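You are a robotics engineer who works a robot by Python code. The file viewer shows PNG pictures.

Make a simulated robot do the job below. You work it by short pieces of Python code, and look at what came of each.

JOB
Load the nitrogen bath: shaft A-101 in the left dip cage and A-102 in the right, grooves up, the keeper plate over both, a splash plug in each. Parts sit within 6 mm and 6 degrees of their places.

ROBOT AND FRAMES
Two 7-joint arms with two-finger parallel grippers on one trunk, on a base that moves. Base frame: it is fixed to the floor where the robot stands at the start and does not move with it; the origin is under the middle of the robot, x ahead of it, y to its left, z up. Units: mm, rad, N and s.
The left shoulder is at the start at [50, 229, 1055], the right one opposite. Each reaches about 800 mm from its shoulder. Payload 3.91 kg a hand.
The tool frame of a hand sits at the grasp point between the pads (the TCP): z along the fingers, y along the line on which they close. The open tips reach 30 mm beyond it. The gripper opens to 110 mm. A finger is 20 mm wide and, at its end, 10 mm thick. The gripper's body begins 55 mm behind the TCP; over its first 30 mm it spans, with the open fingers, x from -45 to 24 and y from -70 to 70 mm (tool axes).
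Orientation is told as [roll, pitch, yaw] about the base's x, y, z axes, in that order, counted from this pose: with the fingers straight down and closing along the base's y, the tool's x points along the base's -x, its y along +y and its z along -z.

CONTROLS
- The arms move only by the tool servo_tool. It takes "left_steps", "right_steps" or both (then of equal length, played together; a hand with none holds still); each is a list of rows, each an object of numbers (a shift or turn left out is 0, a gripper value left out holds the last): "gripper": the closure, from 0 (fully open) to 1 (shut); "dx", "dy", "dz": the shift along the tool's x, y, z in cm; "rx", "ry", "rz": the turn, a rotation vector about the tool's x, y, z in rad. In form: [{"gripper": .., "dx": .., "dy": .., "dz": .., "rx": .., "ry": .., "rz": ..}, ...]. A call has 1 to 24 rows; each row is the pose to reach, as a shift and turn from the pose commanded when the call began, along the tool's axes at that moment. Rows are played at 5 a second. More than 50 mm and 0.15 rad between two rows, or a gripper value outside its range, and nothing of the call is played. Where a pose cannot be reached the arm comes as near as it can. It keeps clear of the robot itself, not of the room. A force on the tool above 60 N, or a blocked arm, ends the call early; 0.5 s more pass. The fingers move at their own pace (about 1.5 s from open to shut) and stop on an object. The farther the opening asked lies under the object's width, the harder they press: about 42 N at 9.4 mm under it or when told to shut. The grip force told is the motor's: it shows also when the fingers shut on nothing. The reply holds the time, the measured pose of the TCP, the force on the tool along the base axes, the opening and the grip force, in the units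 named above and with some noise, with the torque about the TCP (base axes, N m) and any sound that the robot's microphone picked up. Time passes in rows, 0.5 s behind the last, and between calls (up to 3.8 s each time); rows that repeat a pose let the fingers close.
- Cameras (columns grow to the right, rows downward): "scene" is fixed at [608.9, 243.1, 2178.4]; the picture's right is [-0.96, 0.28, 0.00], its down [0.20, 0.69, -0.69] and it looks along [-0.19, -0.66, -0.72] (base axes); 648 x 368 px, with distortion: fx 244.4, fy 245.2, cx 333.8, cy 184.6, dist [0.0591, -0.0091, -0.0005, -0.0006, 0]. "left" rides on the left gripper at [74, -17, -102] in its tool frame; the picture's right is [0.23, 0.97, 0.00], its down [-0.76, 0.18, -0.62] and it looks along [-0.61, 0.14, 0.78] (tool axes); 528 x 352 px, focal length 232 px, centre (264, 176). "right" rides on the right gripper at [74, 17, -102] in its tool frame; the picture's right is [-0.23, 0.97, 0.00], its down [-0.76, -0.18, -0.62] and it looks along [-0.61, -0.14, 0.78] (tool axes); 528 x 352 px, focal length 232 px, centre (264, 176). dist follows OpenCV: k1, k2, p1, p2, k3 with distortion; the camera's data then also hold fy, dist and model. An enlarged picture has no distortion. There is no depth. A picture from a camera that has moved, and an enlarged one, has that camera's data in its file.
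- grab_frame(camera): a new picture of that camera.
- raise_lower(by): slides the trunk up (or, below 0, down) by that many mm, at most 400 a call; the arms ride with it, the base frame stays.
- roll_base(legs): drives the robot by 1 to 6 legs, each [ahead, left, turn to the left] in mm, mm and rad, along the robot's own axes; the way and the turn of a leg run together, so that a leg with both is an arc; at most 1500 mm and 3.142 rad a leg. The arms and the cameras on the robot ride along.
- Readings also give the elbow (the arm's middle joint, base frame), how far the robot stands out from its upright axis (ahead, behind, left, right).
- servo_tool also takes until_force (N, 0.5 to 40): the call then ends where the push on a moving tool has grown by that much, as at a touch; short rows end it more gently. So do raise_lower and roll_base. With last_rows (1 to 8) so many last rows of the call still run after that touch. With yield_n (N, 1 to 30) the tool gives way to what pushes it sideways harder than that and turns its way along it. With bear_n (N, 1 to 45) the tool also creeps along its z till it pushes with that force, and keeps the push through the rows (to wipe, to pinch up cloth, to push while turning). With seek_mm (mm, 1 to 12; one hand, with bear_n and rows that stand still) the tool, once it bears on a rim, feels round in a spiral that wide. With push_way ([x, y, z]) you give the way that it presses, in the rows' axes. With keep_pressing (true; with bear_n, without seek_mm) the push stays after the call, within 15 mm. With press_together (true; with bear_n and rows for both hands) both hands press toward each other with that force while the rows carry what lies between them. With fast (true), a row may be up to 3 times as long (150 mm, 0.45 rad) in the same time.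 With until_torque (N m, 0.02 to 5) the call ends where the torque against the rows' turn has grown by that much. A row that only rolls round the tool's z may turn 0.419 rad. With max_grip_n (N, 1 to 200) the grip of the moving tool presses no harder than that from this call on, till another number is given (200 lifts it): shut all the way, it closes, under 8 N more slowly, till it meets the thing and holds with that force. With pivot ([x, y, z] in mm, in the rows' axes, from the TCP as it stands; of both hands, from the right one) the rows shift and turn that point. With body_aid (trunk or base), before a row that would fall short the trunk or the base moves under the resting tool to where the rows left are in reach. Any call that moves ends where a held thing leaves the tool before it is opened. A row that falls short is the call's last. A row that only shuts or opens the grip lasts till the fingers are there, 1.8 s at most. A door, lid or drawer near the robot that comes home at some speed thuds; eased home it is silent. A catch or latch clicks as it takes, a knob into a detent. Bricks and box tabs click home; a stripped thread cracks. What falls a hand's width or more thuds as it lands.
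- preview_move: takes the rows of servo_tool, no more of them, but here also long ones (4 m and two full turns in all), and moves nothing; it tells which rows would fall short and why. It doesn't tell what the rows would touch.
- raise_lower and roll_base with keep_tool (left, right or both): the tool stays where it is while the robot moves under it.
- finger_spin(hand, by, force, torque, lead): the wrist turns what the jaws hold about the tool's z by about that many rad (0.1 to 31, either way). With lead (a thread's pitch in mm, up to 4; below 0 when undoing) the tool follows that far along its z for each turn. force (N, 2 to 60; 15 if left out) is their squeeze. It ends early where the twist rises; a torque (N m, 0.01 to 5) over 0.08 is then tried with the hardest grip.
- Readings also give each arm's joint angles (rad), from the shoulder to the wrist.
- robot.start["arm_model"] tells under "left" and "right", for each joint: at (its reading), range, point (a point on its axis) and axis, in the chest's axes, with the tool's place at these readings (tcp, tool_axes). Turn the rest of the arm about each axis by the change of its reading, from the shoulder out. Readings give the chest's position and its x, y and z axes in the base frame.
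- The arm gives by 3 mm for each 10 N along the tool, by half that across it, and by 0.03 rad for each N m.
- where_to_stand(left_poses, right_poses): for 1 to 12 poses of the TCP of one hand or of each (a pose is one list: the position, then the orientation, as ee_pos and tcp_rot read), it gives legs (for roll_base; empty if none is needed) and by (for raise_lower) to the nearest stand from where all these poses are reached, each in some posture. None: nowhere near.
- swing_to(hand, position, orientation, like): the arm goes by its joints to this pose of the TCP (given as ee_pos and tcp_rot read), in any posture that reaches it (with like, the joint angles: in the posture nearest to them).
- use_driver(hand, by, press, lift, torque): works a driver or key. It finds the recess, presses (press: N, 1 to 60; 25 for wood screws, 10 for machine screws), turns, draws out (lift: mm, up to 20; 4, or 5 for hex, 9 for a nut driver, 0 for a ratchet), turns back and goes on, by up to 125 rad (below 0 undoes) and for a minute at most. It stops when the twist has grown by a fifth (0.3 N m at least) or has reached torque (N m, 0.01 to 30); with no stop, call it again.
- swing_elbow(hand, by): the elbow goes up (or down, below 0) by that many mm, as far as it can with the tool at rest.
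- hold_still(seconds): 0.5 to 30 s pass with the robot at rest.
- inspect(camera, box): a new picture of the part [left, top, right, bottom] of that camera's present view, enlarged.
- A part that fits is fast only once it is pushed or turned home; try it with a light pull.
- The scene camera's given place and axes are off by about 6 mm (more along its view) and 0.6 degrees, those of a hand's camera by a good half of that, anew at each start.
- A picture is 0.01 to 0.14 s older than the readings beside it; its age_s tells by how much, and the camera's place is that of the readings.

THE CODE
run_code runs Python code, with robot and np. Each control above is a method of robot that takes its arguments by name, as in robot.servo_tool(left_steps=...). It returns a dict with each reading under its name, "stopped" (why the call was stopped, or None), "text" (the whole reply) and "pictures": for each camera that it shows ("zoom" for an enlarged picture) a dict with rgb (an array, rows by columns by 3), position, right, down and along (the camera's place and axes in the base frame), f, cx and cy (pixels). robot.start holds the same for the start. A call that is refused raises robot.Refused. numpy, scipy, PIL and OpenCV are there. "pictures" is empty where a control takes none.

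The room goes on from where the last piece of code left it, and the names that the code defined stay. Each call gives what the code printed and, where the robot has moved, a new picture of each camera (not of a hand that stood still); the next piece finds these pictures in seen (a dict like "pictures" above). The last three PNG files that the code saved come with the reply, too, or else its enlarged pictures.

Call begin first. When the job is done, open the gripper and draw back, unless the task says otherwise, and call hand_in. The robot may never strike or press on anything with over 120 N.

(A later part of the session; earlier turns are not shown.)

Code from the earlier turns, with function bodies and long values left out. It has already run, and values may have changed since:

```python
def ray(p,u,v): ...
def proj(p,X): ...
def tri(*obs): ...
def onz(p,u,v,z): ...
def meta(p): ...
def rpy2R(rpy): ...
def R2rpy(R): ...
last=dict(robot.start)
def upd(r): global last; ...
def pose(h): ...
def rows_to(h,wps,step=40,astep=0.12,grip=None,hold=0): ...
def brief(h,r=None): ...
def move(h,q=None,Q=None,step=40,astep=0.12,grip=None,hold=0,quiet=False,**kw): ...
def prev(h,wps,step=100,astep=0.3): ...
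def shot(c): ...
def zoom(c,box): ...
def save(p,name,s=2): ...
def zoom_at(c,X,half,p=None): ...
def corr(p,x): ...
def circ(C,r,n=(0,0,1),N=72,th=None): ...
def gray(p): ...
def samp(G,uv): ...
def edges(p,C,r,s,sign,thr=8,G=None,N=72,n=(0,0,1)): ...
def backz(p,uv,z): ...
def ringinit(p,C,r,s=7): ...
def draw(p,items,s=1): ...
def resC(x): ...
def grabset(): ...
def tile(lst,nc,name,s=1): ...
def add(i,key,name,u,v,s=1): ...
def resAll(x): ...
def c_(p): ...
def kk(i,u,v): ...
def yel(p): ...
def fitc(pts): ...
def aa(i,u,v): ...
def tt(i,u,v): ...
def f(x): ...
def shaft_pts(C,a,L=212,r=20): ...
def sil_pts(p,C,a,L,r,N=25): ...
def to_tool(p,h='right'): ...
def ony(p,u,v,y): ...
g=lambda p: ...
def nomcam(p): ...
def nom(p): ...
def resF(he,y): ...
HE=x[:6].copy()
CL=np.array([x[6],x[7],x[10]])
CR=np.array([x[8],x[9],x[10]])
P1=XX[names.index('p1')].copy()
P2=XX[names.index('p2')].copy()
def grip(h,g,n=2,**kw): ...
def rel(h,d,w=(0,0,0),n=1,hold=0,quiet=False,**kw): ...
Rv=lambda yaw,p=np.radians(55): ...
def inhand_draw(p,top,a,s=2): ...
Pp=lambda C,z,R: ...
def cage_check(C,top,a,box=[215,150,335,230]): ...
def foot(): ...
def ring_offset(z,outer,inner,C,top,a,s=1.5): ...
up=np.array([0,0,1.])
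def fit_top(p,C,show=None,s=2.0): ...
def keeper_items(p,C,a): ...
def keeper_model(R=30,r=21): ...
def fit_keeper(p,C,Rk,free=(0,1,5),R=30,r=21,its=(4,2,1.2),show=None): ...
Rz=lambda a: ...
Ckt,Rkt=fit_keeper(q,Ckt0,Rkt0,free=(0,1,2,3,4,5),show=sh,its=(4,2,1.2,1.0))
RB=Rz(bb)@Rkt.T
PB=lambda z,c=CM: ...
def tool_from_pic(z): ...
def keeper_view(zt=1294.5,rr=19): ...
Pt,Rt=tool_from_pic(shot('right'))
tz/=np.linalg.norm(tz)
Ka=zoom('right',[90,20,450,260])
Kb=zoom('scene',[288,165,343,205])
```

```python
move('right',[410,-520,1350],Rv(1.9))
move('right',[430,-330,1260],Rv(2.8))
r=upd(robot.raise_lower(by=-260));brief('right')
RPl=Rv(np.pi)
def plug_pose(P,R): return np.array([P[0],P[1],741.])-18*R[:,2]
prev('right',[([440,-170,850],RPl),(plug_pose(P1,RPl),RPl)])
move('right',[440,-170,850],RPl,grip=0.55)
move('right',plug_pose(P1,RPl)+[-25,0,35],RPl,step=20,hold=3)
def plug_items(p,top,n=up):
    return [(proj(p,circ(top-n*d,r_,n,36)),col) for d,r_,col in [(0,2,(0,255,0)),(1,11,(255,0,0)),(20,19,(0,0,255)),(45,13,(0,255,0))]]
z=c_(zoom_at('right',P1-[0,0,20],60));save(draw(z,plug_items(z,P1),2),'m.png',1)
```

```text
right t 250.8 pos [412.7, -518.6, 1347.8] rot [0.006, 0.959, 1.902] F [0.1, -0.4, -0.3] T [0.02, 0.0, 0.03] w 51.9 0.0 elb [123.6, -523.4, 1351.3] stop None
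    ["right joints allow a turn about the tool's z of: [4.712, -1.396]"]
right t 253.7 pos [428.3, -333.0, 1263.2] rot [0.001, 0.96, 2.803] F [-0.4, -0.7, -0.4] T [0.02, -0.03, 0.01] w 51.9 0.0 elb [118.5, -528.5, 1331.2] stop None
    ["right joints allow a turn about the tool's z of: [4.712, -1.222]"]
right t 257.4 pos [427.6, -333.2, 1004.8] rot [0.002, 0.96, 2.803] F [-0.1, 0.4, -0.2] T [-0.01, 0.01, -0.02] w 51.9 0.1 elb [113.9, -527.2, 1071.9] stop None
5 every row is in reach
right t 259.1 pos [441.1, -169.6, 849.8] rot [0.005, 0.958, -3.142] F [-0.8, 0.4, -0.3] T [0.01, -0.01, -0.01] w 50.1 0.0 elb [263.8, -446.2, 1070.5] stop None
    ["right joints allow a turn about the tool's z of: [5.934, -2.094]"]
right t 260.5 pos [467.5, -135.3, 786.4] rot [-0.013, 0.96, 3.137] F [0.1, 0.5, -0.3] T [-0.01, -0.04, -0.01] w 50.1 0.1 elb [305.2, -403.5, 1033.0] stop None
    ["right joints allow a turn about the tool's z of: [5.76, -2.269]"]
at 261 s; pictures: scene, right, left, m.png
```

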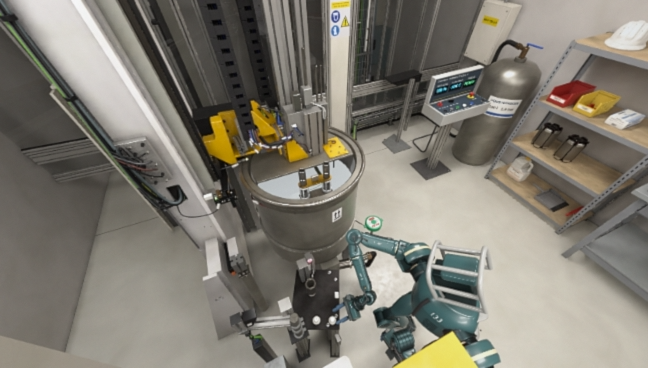

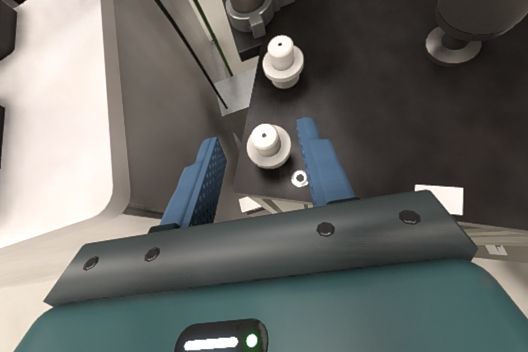

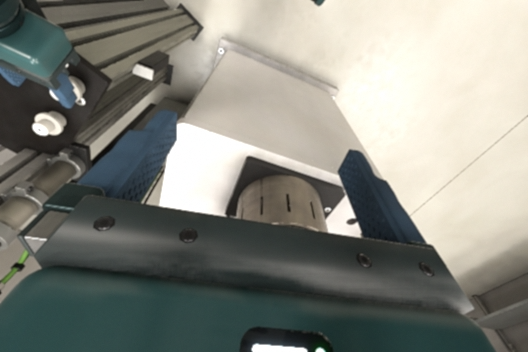

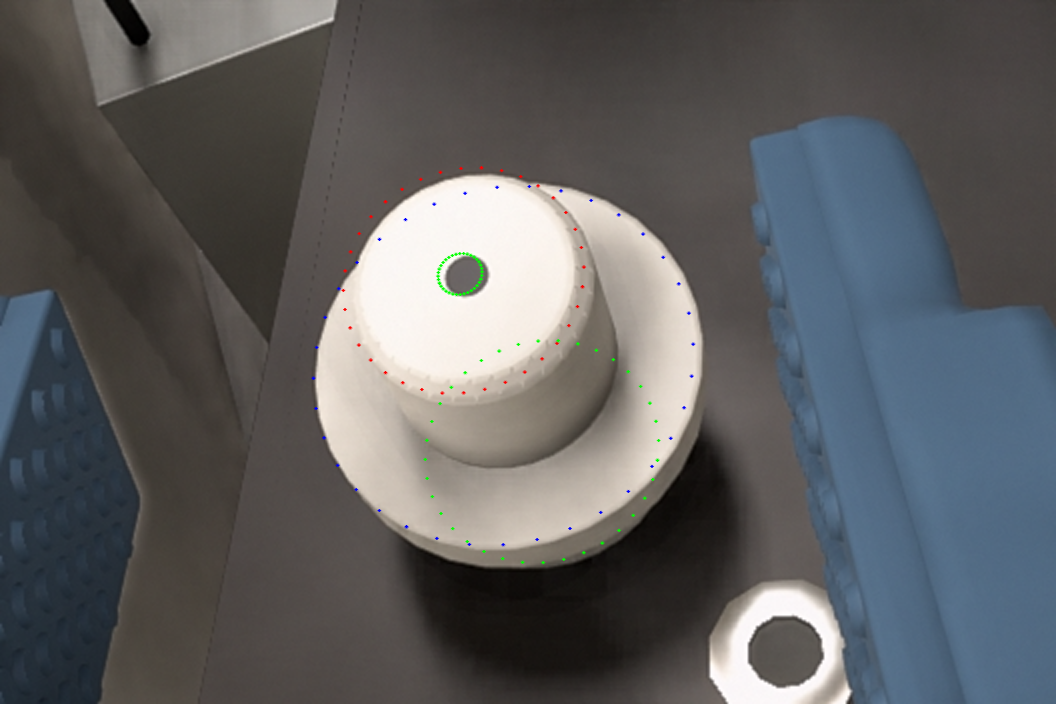

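```python
def pick_plug(P,R):
    T=plug_pose(P,R)
    move('right',T+[-4,0,8],R,step=10,until_force=4)
    if not last['stopped']: move('right',T,R,step=3,hold=2,until_force=4)
    if last['stopped']: return None
    a=zoom('right',[205,110,325,190])
    grip('right',0.74,1);grip('right',1.0,3)
    b=zoom('right',[205,110,325,190]);Pt,Rt=tool_from_pic(b);P_,R_=pose('right')
    rel('right',[0,0,30],n=6,hold=3,until_force=12)
    c=zoom('right',[205,110,325,190])
    return a,b,c,(Pt+P_)/2,Rt
pa,pb,pc,Pt0,Rt0=pick_plug(P1,RPl)
ptop=Rt0.T@(P1-Pt0);pn=Rt0.T@up;print(ptop,pn)
tile([pa,pb,draw(pc,plug_items(corr(nom(pc),HE),ptop,pn))],2,'m.png',1.5)
```

```text
right t 262.3 pos [490.0, -133.2, 758.9] rot [0.003, 0.958, -3.141] F [-0.3, 0.2, 0.4] T [-0.02, 0.0, 0.0] w 50.1 0.0 elb [315.1, -395.5, 1016.6] stop None
    ["right joints allow a turn about the tool's z of: [5.76, -2.269]"]
right t 263.5 pos [492.6, -136.5, 752.2] rot [0.002, 0.957, -3.14] F [0.0, -0.2, -0.8] T [-0.01, 0.0, -0.04] w 50.1 0.1 elb [314.2, -393.9, 1015.4] stop None
    ["right joints allow a turn about the tool's z of: [5.76, -2.269]"]
right t 264.3 pos [492.3, -136.5, 751.9] rot [0.007, 0.965, -3.138] F [0.2, -0.7, 0.0] T [-0.01, 0.0, 0.01] w 28.8 0.0 elb [312.9, -392.5, 1012.9] stop None
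    ["right joints allow a turn about the tool's z of: [5.76, -2.269]"]
right t 265.3 pos [492.3, -136.5, 752.0] rot [0.008, 0.965, -3.138] F [-0.8, 0.2, 0.4] T [0.01, 0.01, 0.0] w 20.3 41.9 elb [312.9, -392.5, 1012.9] stop None
    ["right joints allow a turn about the tool's z of: [5.76, -2.269]"]
right t 267.3 pos [492.4, -136.0, 782.0] rot [0.007, 0.964, -3.139] F [-0.5, 0.0, -0.8] T [0.0, 0.01, 0.01] w 20.3 41.7 elb [309.8, -399.2, 1031.1] stop None
    ["right joints allow a turn about the tool's z of: [5.76, -2.269]"]
[ 1.84 -1.61 18.08] [ 0.82  0.01 -0.57]
at 267 s; pictures: scene, right, m.png
```

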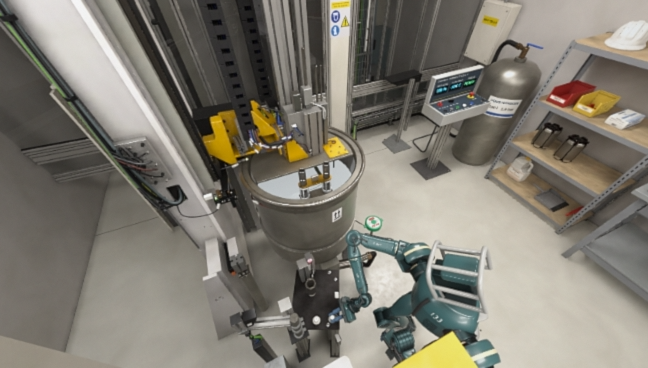

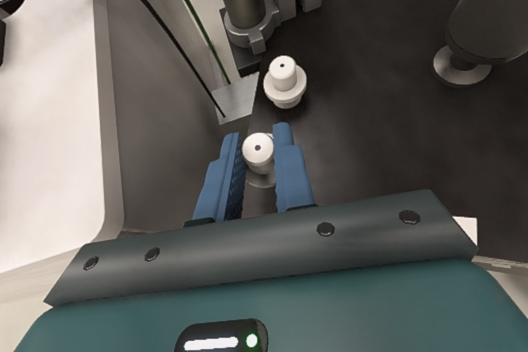

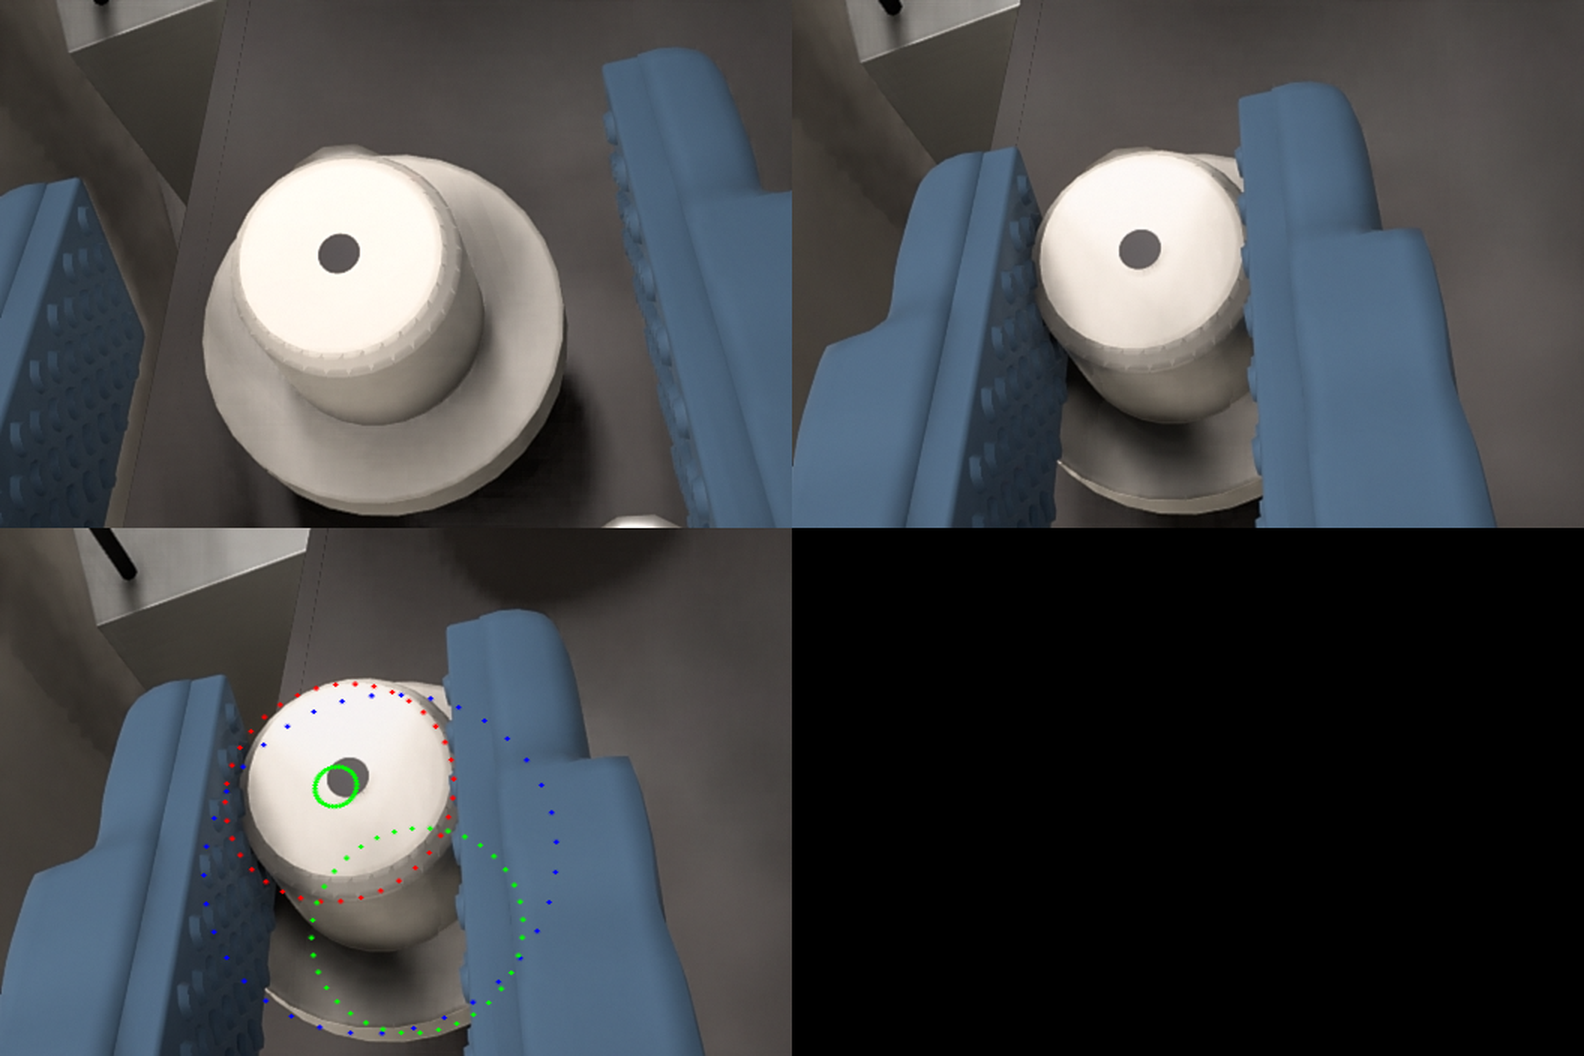

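```python
def plug_inhand(z,u,v,ptop,pn):
    pn=pn.copy();pn[1]=0;pn/=np.linalg.norm(pn)
    o,d=ray(corr(nom(z),HE),u,v);return o+d*((ptop-o)@pn)/(d@pn),pn
ptop,pn=plug_inhand(pc,348/1.5,(776.5-528)/1.5,ptop,pn);print(ptop,pn,np.degrees(np.arctan2(pn[0],-pn[2])))
lean=np.arctan2(pn[0],-pn[2])
pb_t=ptop-45*pn
move('right',[440,-250,950],Rv(2.9,lean),step=30)
move('right',[420,-360,1080],Rv(2.4,lean),step=30)
r=upd(robot.raise_lower(by=float(last['trunk travel left (down, up)'][1])));brief('right')
RL=Rv(2.3,lean)
Pq=lambda C,z,R:np.array([C[0],C[1],z])-R@pb_t
hz=lambda R:np.array([R[0,2],R[1,2],0])/np.hypot(R[0,2],R[1,2])
prev('right',[([430,-520,1385],RL),(Pq(CL,1320,RL),RL),(Pq(CL,1275,RL),RL)],step=50)
move('right',[430,-520,1385],RL,step=30)
move('right',Pq(CL,1312,RL)-45*hz(RL),RL,step=30,hold=3)
Q1=zoom('right',[170,60,350,180]);sh=[]
print(fit_top(c_(Q1),[CL[0],CL[1],1295.5],sh,3));save(draw(Q1,sh,2),'m.png',1)
```

```text
[ 2.27 -0.34 18.7 ] [ 0.82  0.   -0.57] 55.4201800410756
right t 269.2 pos [441.8, -253.0, 948.0] rot [-0.01, 0.963, 2.898] F [0.6, -0.1, -0.4] T [0.02, 0.01, -0.04] w 20.3 42.2 elb [191.9, -493.3, 1098.5] stop None
    ["right joints allow a turn about the tool's z of: [4.712, -1.745]"]
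right t 271.1 pos [419.5, -358.8, 1082.3] rot [-0.001, 0.968, 2.396] F [-0.9, 0.1, -0.8] T [-0.02, 0.01, -0.01] w 20.3 42.0 elb [151.6, -502.0, 1131.2] stop None
    ["right joints allow a turn about the tool's z of: [4.538, -1.396]"]
right t 274.7 pos [419.7, -358.3, 1337.6] rot [-0.001, 0.968, 2.396] F [0.1, -0.1, -0.3] T [-0.01, 0.0, -0.02] w 20.3 41.8 elb [150.4, -504.7, 1387.9] stop None
9 every row is in reach
right t 276.5 pos [431.0, -519.8, 1387.6] rot [0.0, 0.97, 2.304] F [-1.0, 0.6, -0.7] T [-0.01, -0.01, -0.02] w 20.3 42.1 elb [102.5, -530.6, 1341.5] stop None
    ["right joints allow a turn about the tool's z of: [5.061, -0.873]"]
right t 278.5 pos [461.3, -671.9, 1364.1] rot [-0.002, 0.966, 2.295] F [-0.2, -0.2, -1.4] T [0.03, -0.04, -0.03] w 20.3 41.9 elb [99.0, -532.9, 1325.4] stop None
    ["right joints allow a turn about the tool's z of: [5.411, -0.524]"]
(array([ 504.57, -718.41, 1295.5 ]), np.float64(14.297472947401792), 39)
at 279 s; pictures: scene, right, left, m.png
```

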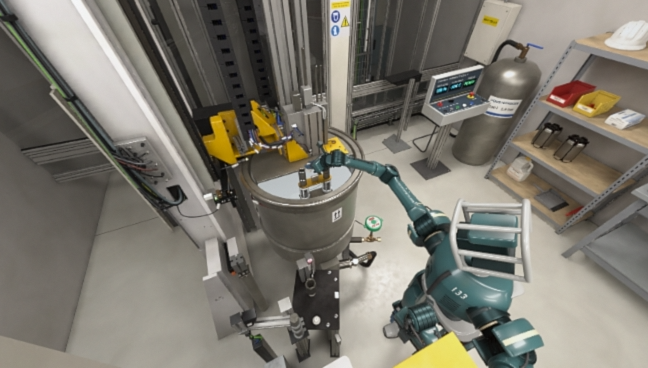

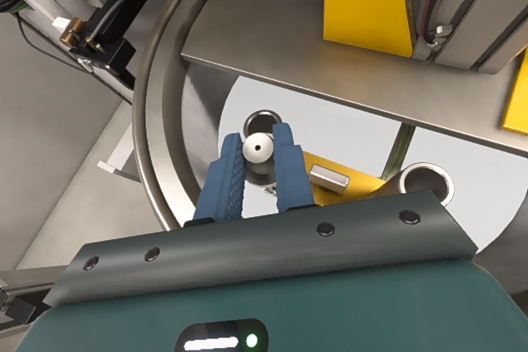

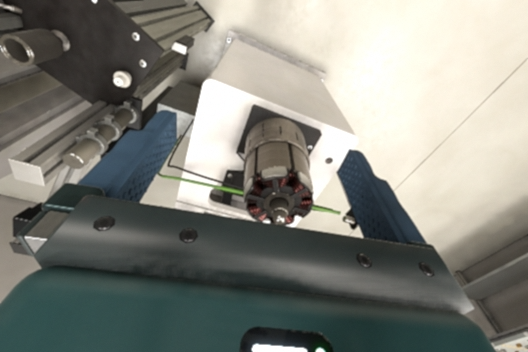

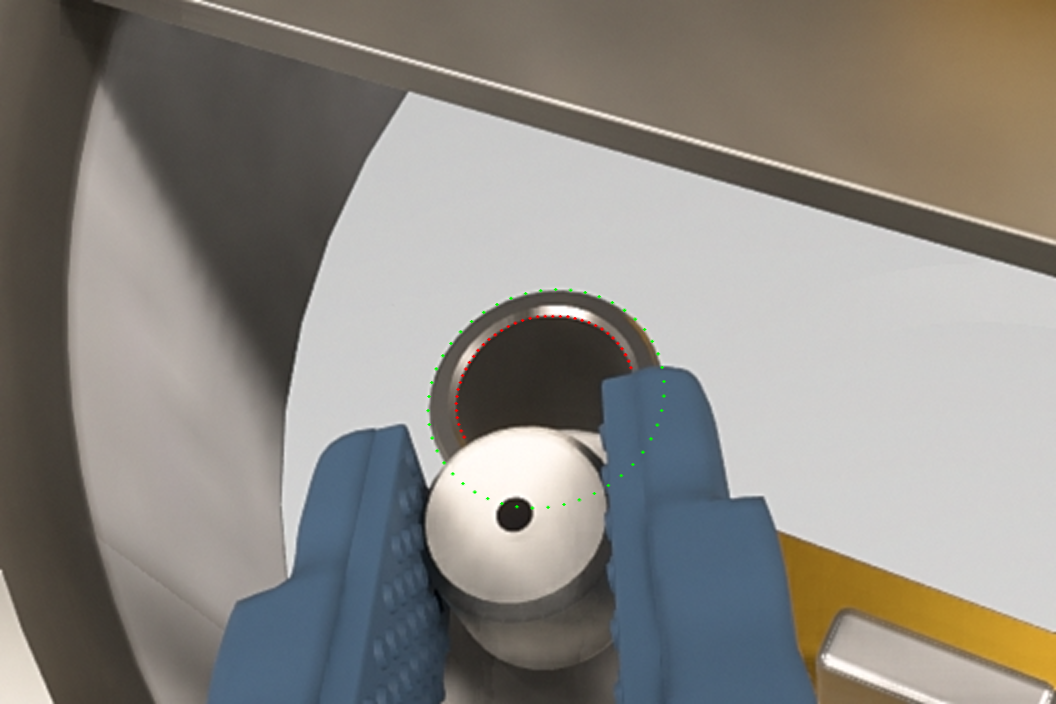

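```python
def plug_view(name='m.png'):
    z=zoom('right',[205,125,325,205]);p=c_(z);Pt,Rt=tool_from_pic(z);b=Pt+Rt@pb_t;print('plug foot',b,'axis',Rt@pn*100)
    it=[(proj(p,circ([b[0],b[1],1294.5],19,N=48)),(255,0,0)),(proj(p,circ([b[0],b[1],1294.5],14.4,N=48)),(255,0,0))]+plug_items(corr(nom(z),HE),ptop,pn)[:3]
    return z,draw(z,it,1.5)
c,_,_=fit_top(c_(Q1),[CL[0],CL[1],1295.5],None,3);Pt,Rt=tool_from_pic(Q1);b=Pt+Rt@pb_t;print(b,c-b)
rel('right',[c[0]-b[0],c[1]-b[1],0],n=5,hold=3,until_force=4)
z,im=plug_view();zs_=zoom('scene',[283,150,328,190]);tile([im,zs_],2,'m.png')
```

```text
[ 471.37 -684.98 1310.31] [ 33.2  -33.44 -14.81]
right t 281.1 pos [496.0, -706.0, 1363.5] rot [-0.001, 0.966, 2.296] F [-0.1, -0.3, -0.5] T [-0.02, 0.01, 0.01] w 20.3 42.3 elb [123.8, -520.6, 1345.1] stop None
    ["right joints allow a turn about the tool's z of: [5.585, -0.524]"]
plug foot [ 506.   -717.7  1311.27] axis [ -0.08  -0.02 100.  ]
at 281 s; pictures: scene, right, m.png
```

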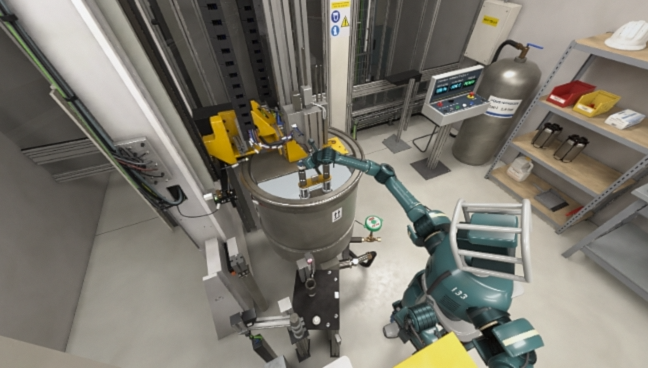

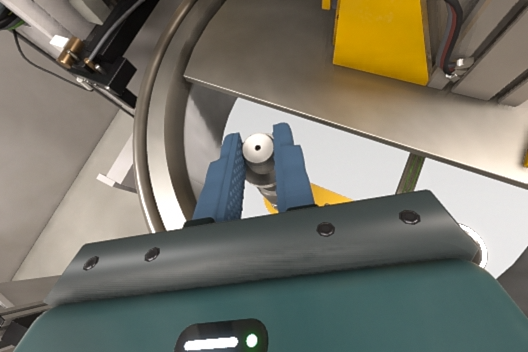

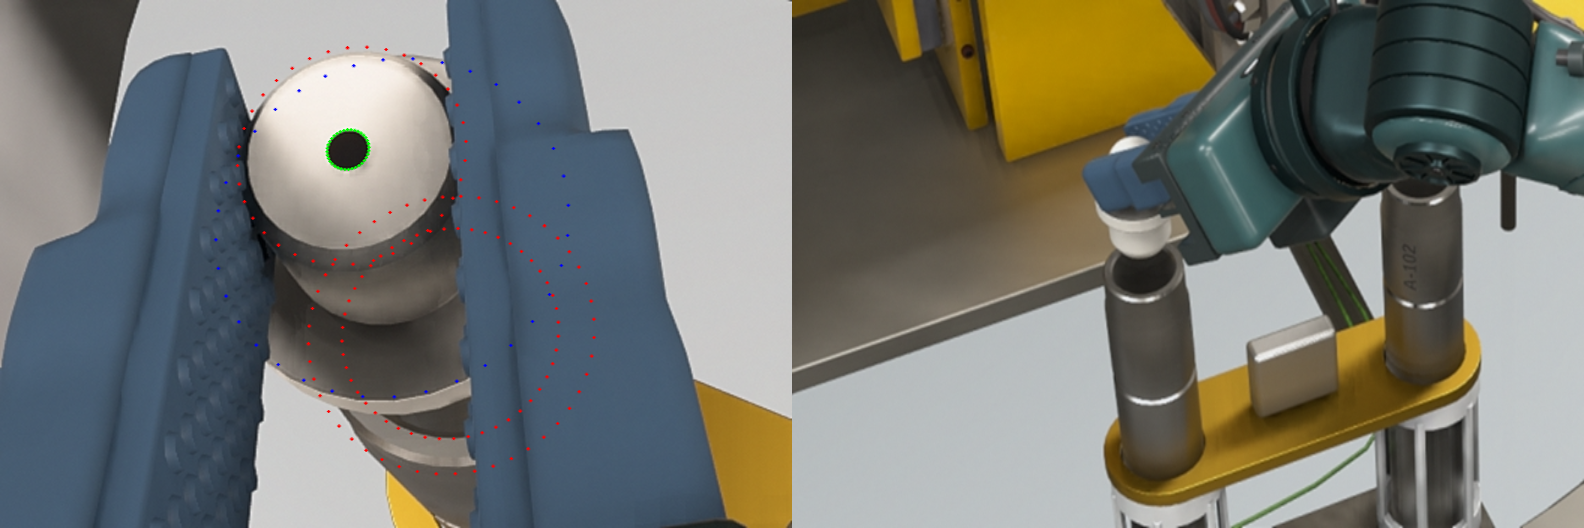

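```python
rel('right',[-1.2,-0.8,-10],n=4,hold=3,until_force=3)
z,im=plug_view();zs_=zoom('scene',[283,150,328,190]);tile([im,zs_],2,'m.png')
```

```text
right t 282.7 pos [495.8, -706.6, 1354.7] rot [-0.001, 0.966, 2.296] F [0.4, 0.7, -0.1] T [0.02, 0.01, -0.01] w 20.3 41.7 elb [123.0, -526.3, 1342.1] stop None
    ["right joints allow a turn about the tool's z of: [5.411, -0.524]"]
plug foot [ 504.88 -718.57 1300.48] axis [ -0.06   0.03 100.  ]
at 283 s; pictures: scene, right, m.png
```

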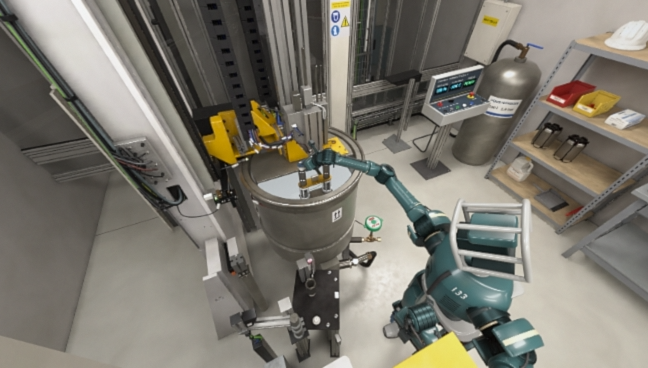

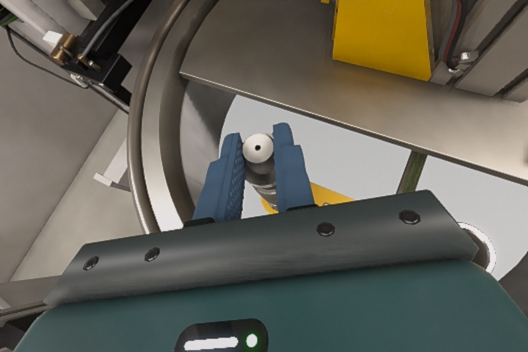

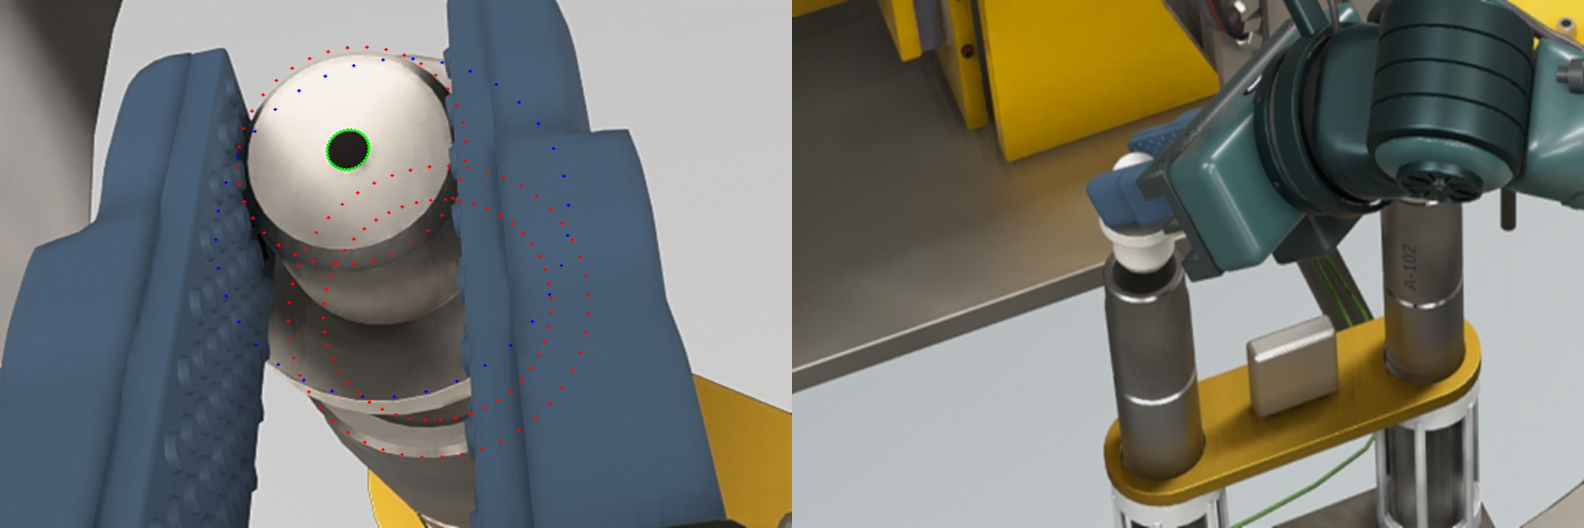

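```python
rel('right',[0,0,-30],n=22,until_force=6)
r=upd(robot.hold_still(seconds=0.8));brief('right')
z,im=plug_view();zs_=zoom('scene',[283,150,328,190]);tile([im,zs_],2,'m.png')
```

```text
right t 287.3 pos [496.3, -707.2, 1326.2] rot [0.0, 0.97, 2.295] F [2.0, -1.6, 0.8] T [-0.02, -0.02, 0.01] w 20.3 42.4 elb [113.7, -528.7, 1327.7] stop None
    ["right joints allow a turn about the tool's z of: [5.411, -0.524]"]
right t 288.1 pos [496.3, -707.1, 1326.1] rot [0.002, 0.97, 2.297] F [0.7, -0.4, 2.8] T [-0.11, 0.01, -0.04] w 20.3 42.2 elb [113.7, -528.7, 1327.7] stop None
plug foot [ 505.79 -719.27 1274.01] axis [ -0.13   0.6  100.  ]
at 288 s; pictures: scene, right, m.png
```

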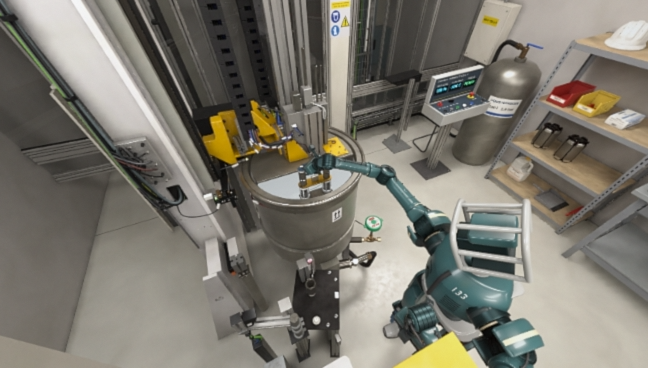

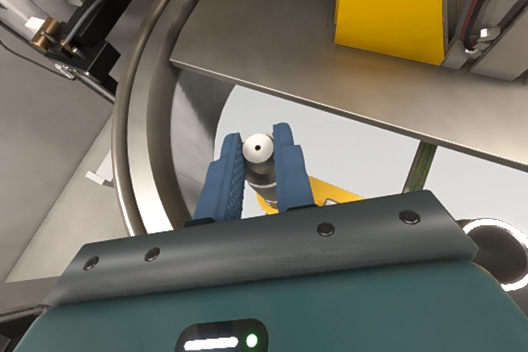

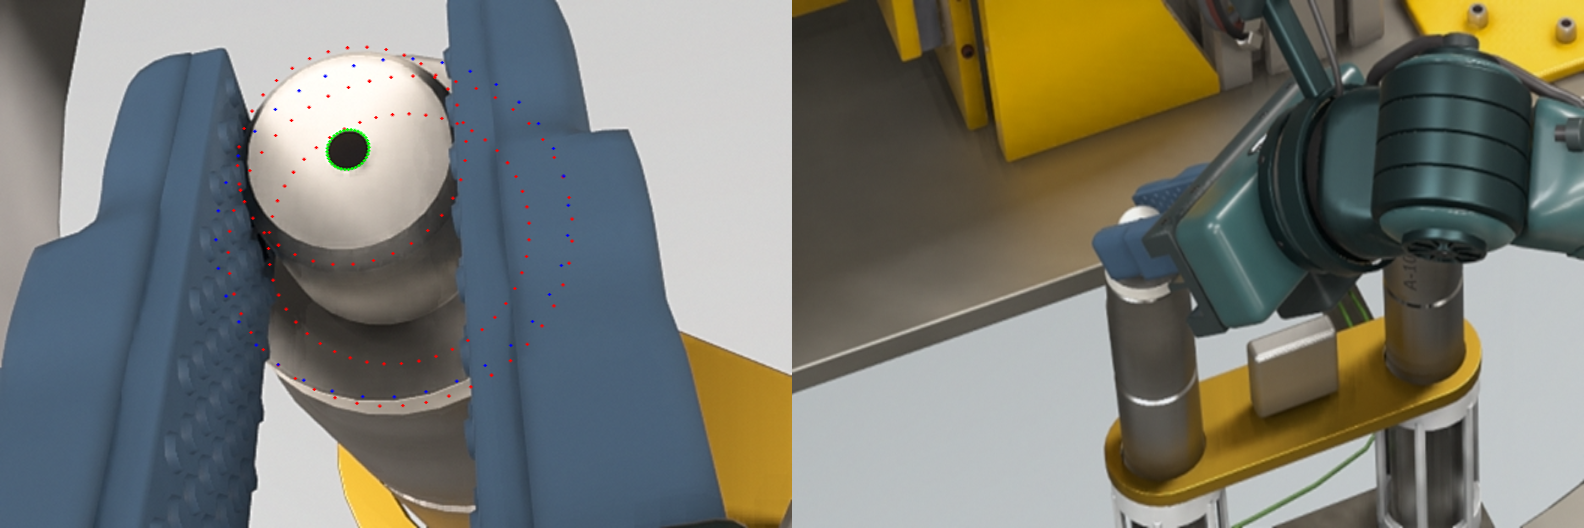

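```python
rel('right',[0,0,-2],n=2,hold=4)
Pt,Rt=tool_from_pic(shot('right'));print(Pt+Rt@pb_t)
if last['right_ft_force'][2]>5:
    rel('right',[0,0,2.3],n=2,hold=2)
    grip('right',0.62,3)
    rel('right',-hz(RL)*15+[0,0,25],n=4,until_force=5)
    rel('right',-hz(RL)*45+[0,0,25],n=3,hold=2)
    Ka=zoom('right',[150,20,450,220]);Kb=zoom('scene',[283,150,343,200]);tile([Ka,Kb],2,'m.png',1.5)
```

```text
right t 289.4 pos [495.1, -707.3, 1325.1] rot [0.0, 0.973, 2.297] F [0.3, -1.2, 5.9] T [-0.15, 0.02, 0.01] w 20.3 41.8 elb [116.9, -530.9, 1330.1] stop None
    ["right joints allow a turn about the tool's z of: [5.411, -0.524]"]
[ 505.04 -718.18 1273.13]
right t 290.3 pos [495.2, -707.3, 1325.1] rot [0.001, 0.97, 2.297] F [0.3, -0.7, 3.2] T [-0.08, 0.0, -0.01] w 20.3 42.1 elb [116.9, -530.9, 1330.1] stop None
    ["right joints allow a turn about the tool's z of: [5.411, -0.524]"]
right t 291.5 pos [495.6, -706.9, 1325.5] rot [0.001, 0.97, 2.297] F [-0.2, 0.2, -0.9] T [0.01, 0.01, -0.01] w 42.1 0.0 elb [116.9, -530.9, 1330.1] stop None
    ["right joints allow a turn about the tool's z of: [5.411, -0.524]"]
right t 293.0 pos [484.5, -694.6, 1350.5] rot [0.002, 0.973, 2.298] F [-0.6, -0.2, 0.0] T [0.0, 0.01, 0.0] w 42.1 0.1 elb [110.3, -532.9, 1333.6] stop None
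    ["right joints allow a turn about the tool's z of: [5.411, -0.524]"]
right t 294.2 pos [453.7, -662.0, 1374.7] rot [0.0, 0.973, 2.296] F [-0.4, 0.5, 0.9] T [0.0, -0.01, 0.01] w 42.1 0.0 elb [94.5, -533.5, 1322.5] stop None
    ["right joints allow a turn about the tool's z of: [5.411, -0.524]"]
at 294 s; pictures: scene, right, m.png
```

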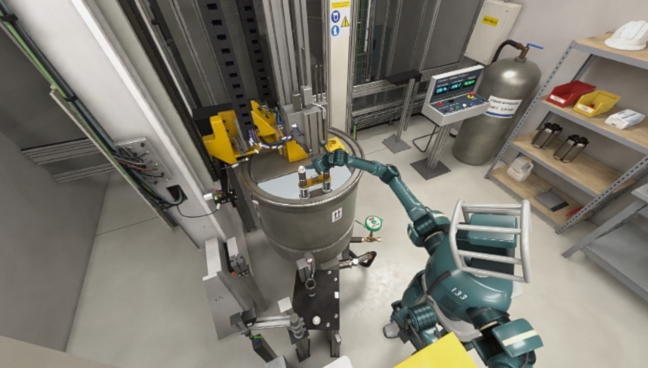

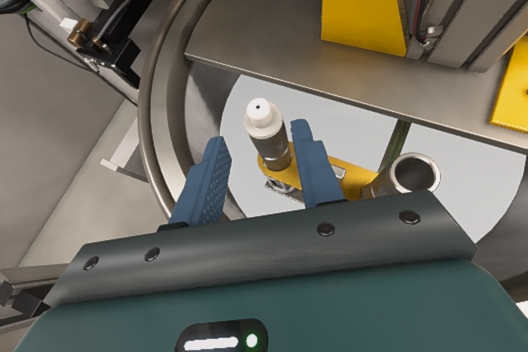

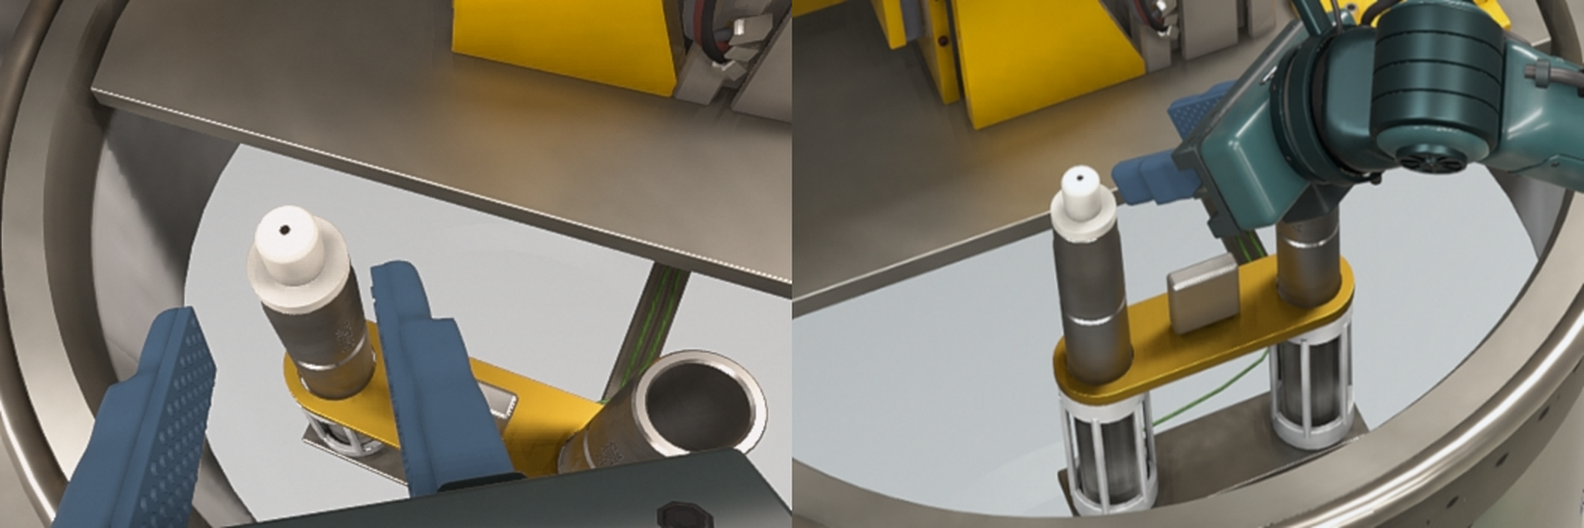

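```python
move('right',[420,-520,1385],Rv(2.3))
move('right',[430,-330,1260],Rv(2.8))
r=upd(robot.raise_lower(by=-260));brief('right')
prev('right',[([490,-170,860],RPl),(plug_pose(P2,RPl),RPl)])
move('right',[490,-170,860],RPl,grip=0.58)
move('right',plug_pose(P2,RPl)+[-25,0,35],RPl,step=20,hold=3)
z=c_(zoom_at('right',P2-[0,0,20],60));save(draw(z,plug_items(z,P2),2),'m.png',1)
```

```text
right t 295.9 pos [421.0, -522.4, 1385.3] rot [0.005, 0.958, 2.3] F [-0.2, 0.1, -0.2] T [0.0, 0.05, -0.01] w 42.1 0.0 elb [93.9, -534.7, 1337.3] stop None
    ["right joints allow a turn about the tool's z of: [5.061, -0.873]"]
right t 297.7 pos [429.1, -328.1, 1262.8] rot [-0.003, 0.96, 2.799] F [-0.2, -0.3, -0.2] T [0.01, -0.02, 0.01] w 42.1 0.1 elb [123.9, -526.4, 1339.7] stop None
    ["right joints allow a turn about the tool's z of: [4.712, -1.222]"]
right t 301.3 pos [429.4, -326.7, 1004.0] rot [-0.002, 0.962, 2.799] F [0.2, -0.5, 1.1] T [-0.03, 0.0, -0.01] w 42.1 0.0 elb [118.6, -527.6, 1082.8] stop None
5 every row is in reach
right t 302.9 pos [489.6, -168.7, 861.6] rot [-0.002, 0.956, -3.138] F [-0.1, -0.7, 0.3] T [-0.02, -0.02, 0.03] w 46.4 0.1 elb [267.4, -445.3, 1078.8] stop None
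    ["right joints allow a turn about the tool's z of: [5.934, -1.92]"]
right t 304.5 pos [550.1, -160.3, 783.6] rot [-0.003, 0.958, 3.137] F [0.2, -0.2, -1.0] T [0.01, 0.0, 0.0] w 46.4 0.1 elb [301.8, -406.9, 1037.7] stop None
    ["right joints allow a turn about the tool's z of: [5.934, -2.094]"]
at 305 s; pictures: scene, right, left, m.png
```

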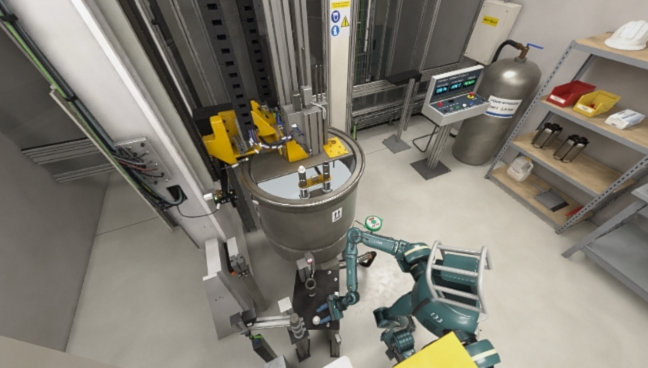

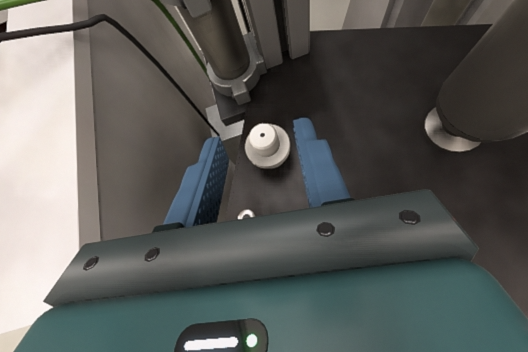

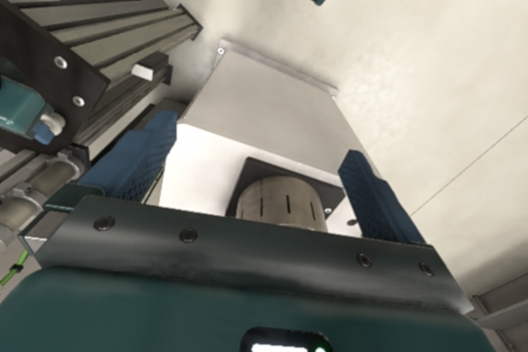

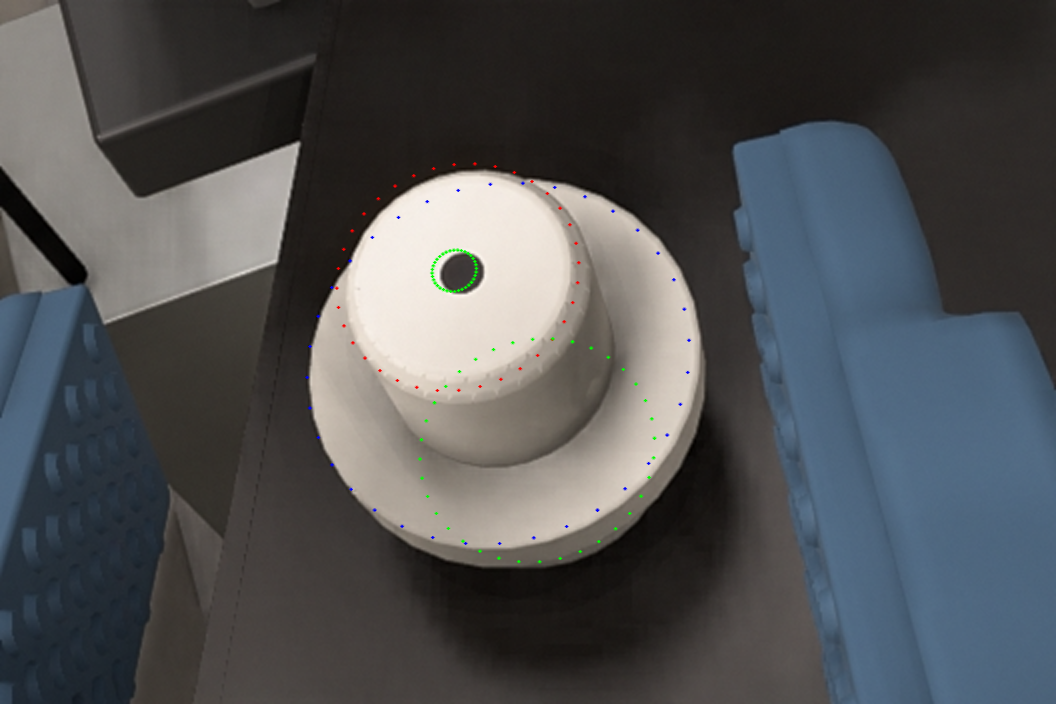

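```python
pa,pb,pc,Pt0,Rt0=pick_plug(P2,RPl)
ptop=Rt0.T@(P2-Pt0);pn=Rt0.T@up;print(ptop,pn)
g_=pc['rgb'].astype(float).mean(2);sub=g_[130:200,195:270];m=sub<(np.median(sub)*0.6);vv,uu=np.nonzero(m);u,v=uu.mean()+195.5,vv.mean()+130.5;print(u,v,m.sum())
ptop,pn=plug_inhand(pc,u,v,ptop,pn);lean=np.arctan2(pn[0],-pn[2]);pb_t=ptop-45*pn;print(ptop,np.degrees(lean))
tile([pa,draw(pc,plug_items(corr(nom(pc),HE),ptop,pn))],2,'m.png',1.5)
```

```text
right t 306.4 pos [570.5, -160.9, 759.7] rot [-0.003, 0.958, 3.137] F [0.3, -0.2, -2.0] T [0.0, -0.01, 0.02] w 46.4 0.1 elb [308.9, -397.2, 1019.3] stop None
    ["right joints allow a turn about the tool's z of: [5.934, -2.094]"]
right t 308.0 pos [574.9, -159.6, 751.6] rot [0.003, 0.964, -3.138] F [0.5, -0.6, -0.6] T [-0.01, 0.0, -0.01] w 46.4 0.2 elb [313.8, -392.7, 1015.4] stop None
    ["right joints allow a turn about the tool's z of: [5.934, -2.094]"]
right t 308.6 pos [574.9, -159.7, 751.6] rot [0.003, 0.964, -3.138] F [0.0, 0.1, 0.2] T [0.0, 0.02, 0.04] w 27.9 0.1 elb [313.8, -392.7, 1015.4] stop None
    ["right joints allow a turn about the tool's z of: [5.934, -2.094]"]
right t 309.6 pos [574.9, -159.7, 751.7] rot [0.003, 0.964, -3.138] F [0.4, -0.7, -0.5] T [-0.01, -0.01, 0.03] w 20.3 41.8 elb [313.8, -392.7, 1015.4] stop None
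    ["right joints allow a turn about the tool's z of: [5.934, -2.094]"]
right t 311.6 pos [575.8, -159.6, 782.0] rot [0.003, 0.964, -3.138] F [0.2, 0.4, -0.7] T [0.01, 0.01, 0.0] w 20.5 42.0 elb [307.5, -400.6, 1036.0] stop None
    ["right joints allow a turn about the tool's z of: [5.934, -2.094]"]
[ 1.77  0.71 17.31] [ 0.82  0.   -0.57]
234.08532423208192 177.56996587030716 586
[ 1.43 -0.21 16.83] 55.17831787282957
at 312 s; pictures: scene, right, m.png
```

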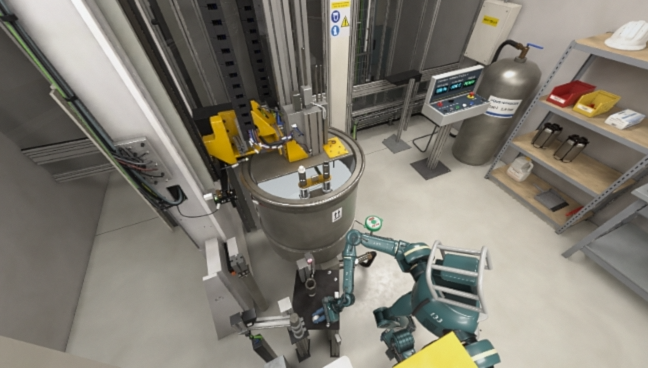

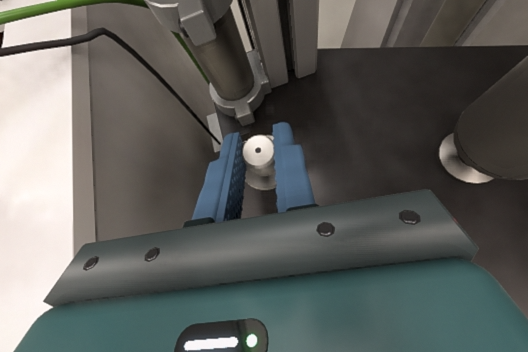

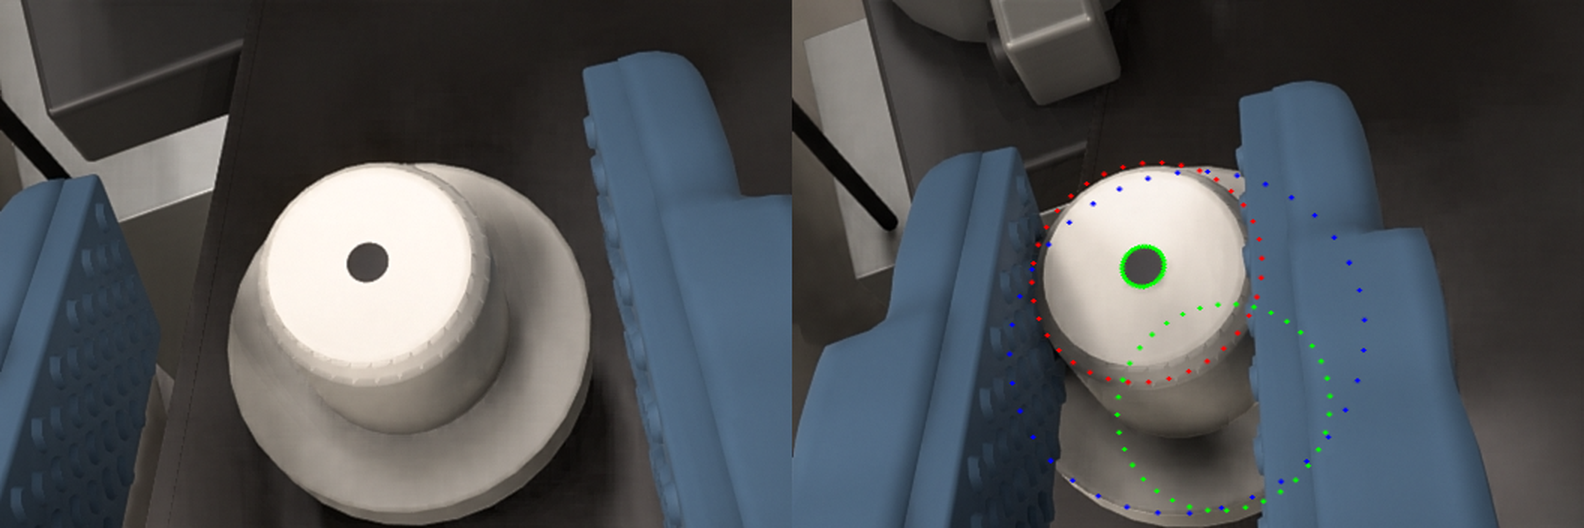

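```python
move('right',[500,-180,870],Rv(np.pi,lean),step=30)
move('right',[440,-250,950],Rv(2.9,lean),step=30)
move('right',[420,-360,1080],Rv(2.4,lean),step=30)
r=upd(robot.raise_lower(by=float(last['trunk travel left (down, up)'][1])));brief('right')
RL=Rv(2.15,lean)
prev('right',[([370,-520,1385],RL),(Pq(CR,1320,RL),RL),(Pq(CR,1275,RL),RL)],step=50)
move('right',[370,-520,1385],RL,step=30)
move('right',Pq(CR,1312,RL)-48*hz(RL),RL,step=30,hold=3)
Q1=zoom('right',[170,60,350,180]);sh=[]
c,rr_,nn_=fit_top(c_(Q1),[CR[0],CR[1],1295.5],sh,3);print(c,rr_,nn_);save(draw(Q1,sh,2),'m.png',1)
Pt,Rt=tool_from_pic(Q1);b=Pt+Rt@pb_t;print(b,c-b)
```

```text
right t 312.8 pos [500.3, -181.2, 871.4] rot [0.002, 0.962, -3.139] F [-0.9, 0.6, -0.3] T [0.01, -0.01, -0.06] w 20.5 42.0 elb [259.0, -450.5, 1084.2] stop None
    ["right joints allow a turn about the tool's z of: [6.109, -1.92]"]
right t 314.2 pos [440.1, -249.0, 949.9] rot [-0.009, 0.962, 2.892] F [0.1, 0.1, -0.4] T [0.01, 0.0, 0.0] w 20.5 42.0 elb [188.0, -493.2, 1101.0] stop None
    ["right joints allow a turn about the tool's z of: [4.712, -1.745]"]
right t 315.9 pos [419.3, -359.4, 1080.1] rot [0.004, 0.963, 2.409] F [0.2, -1.2, -0.6] T [-0.03, -0.01, 0.04] w 20.5 41.9 elb [144.2, -500.5, 1126.5] stop None
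    ["right joints allow a turn about the tool's z of: [4.538, -1.396]"]
right t 319.4 pos [418.2, -359.8, 1345.1] rot [0.006, 0.962, 2.412] F [1.1, -0.1, -0.5] T [0.06, 0.0, 0.01] w 20.5 41.6 elb [146.0, -501.9, 1388.9] stop None
10 every row is in reach
right t 321.1 pos [371.0, -519.1, 1385.9] rot [0.002, 0.965, 2.147] F [-0.1, 0.1, -1.1] T [0.03, 0.0, -0.02] w 20.5 42.5 elb [85.6, -537.4, 1323.2] stop None
    ["right joints allow a turn about the tool's z of: [4.887, -1.047]"]
right t 323.0 pos [332.4, -686.5, 1365.4] rot [0.004, 0.965, 2.147] F [-0.3, -0.4, -0.6] T [0.03, -0.01, -0.02] w 20.5 41.8 elb [36.1, -537.0, 1257.7] stop None
    ["right joints allow a turn about the tool's z of: [5.411, -0.524]"]
[ 366.25 -738.39 1295.5 ] 14.351417442414673 36
[ 339.07 -700.61 1312.11] [ 27.18 -37.77 -16.61]
at 323 s; pictures: scene, right, left, m.png
```

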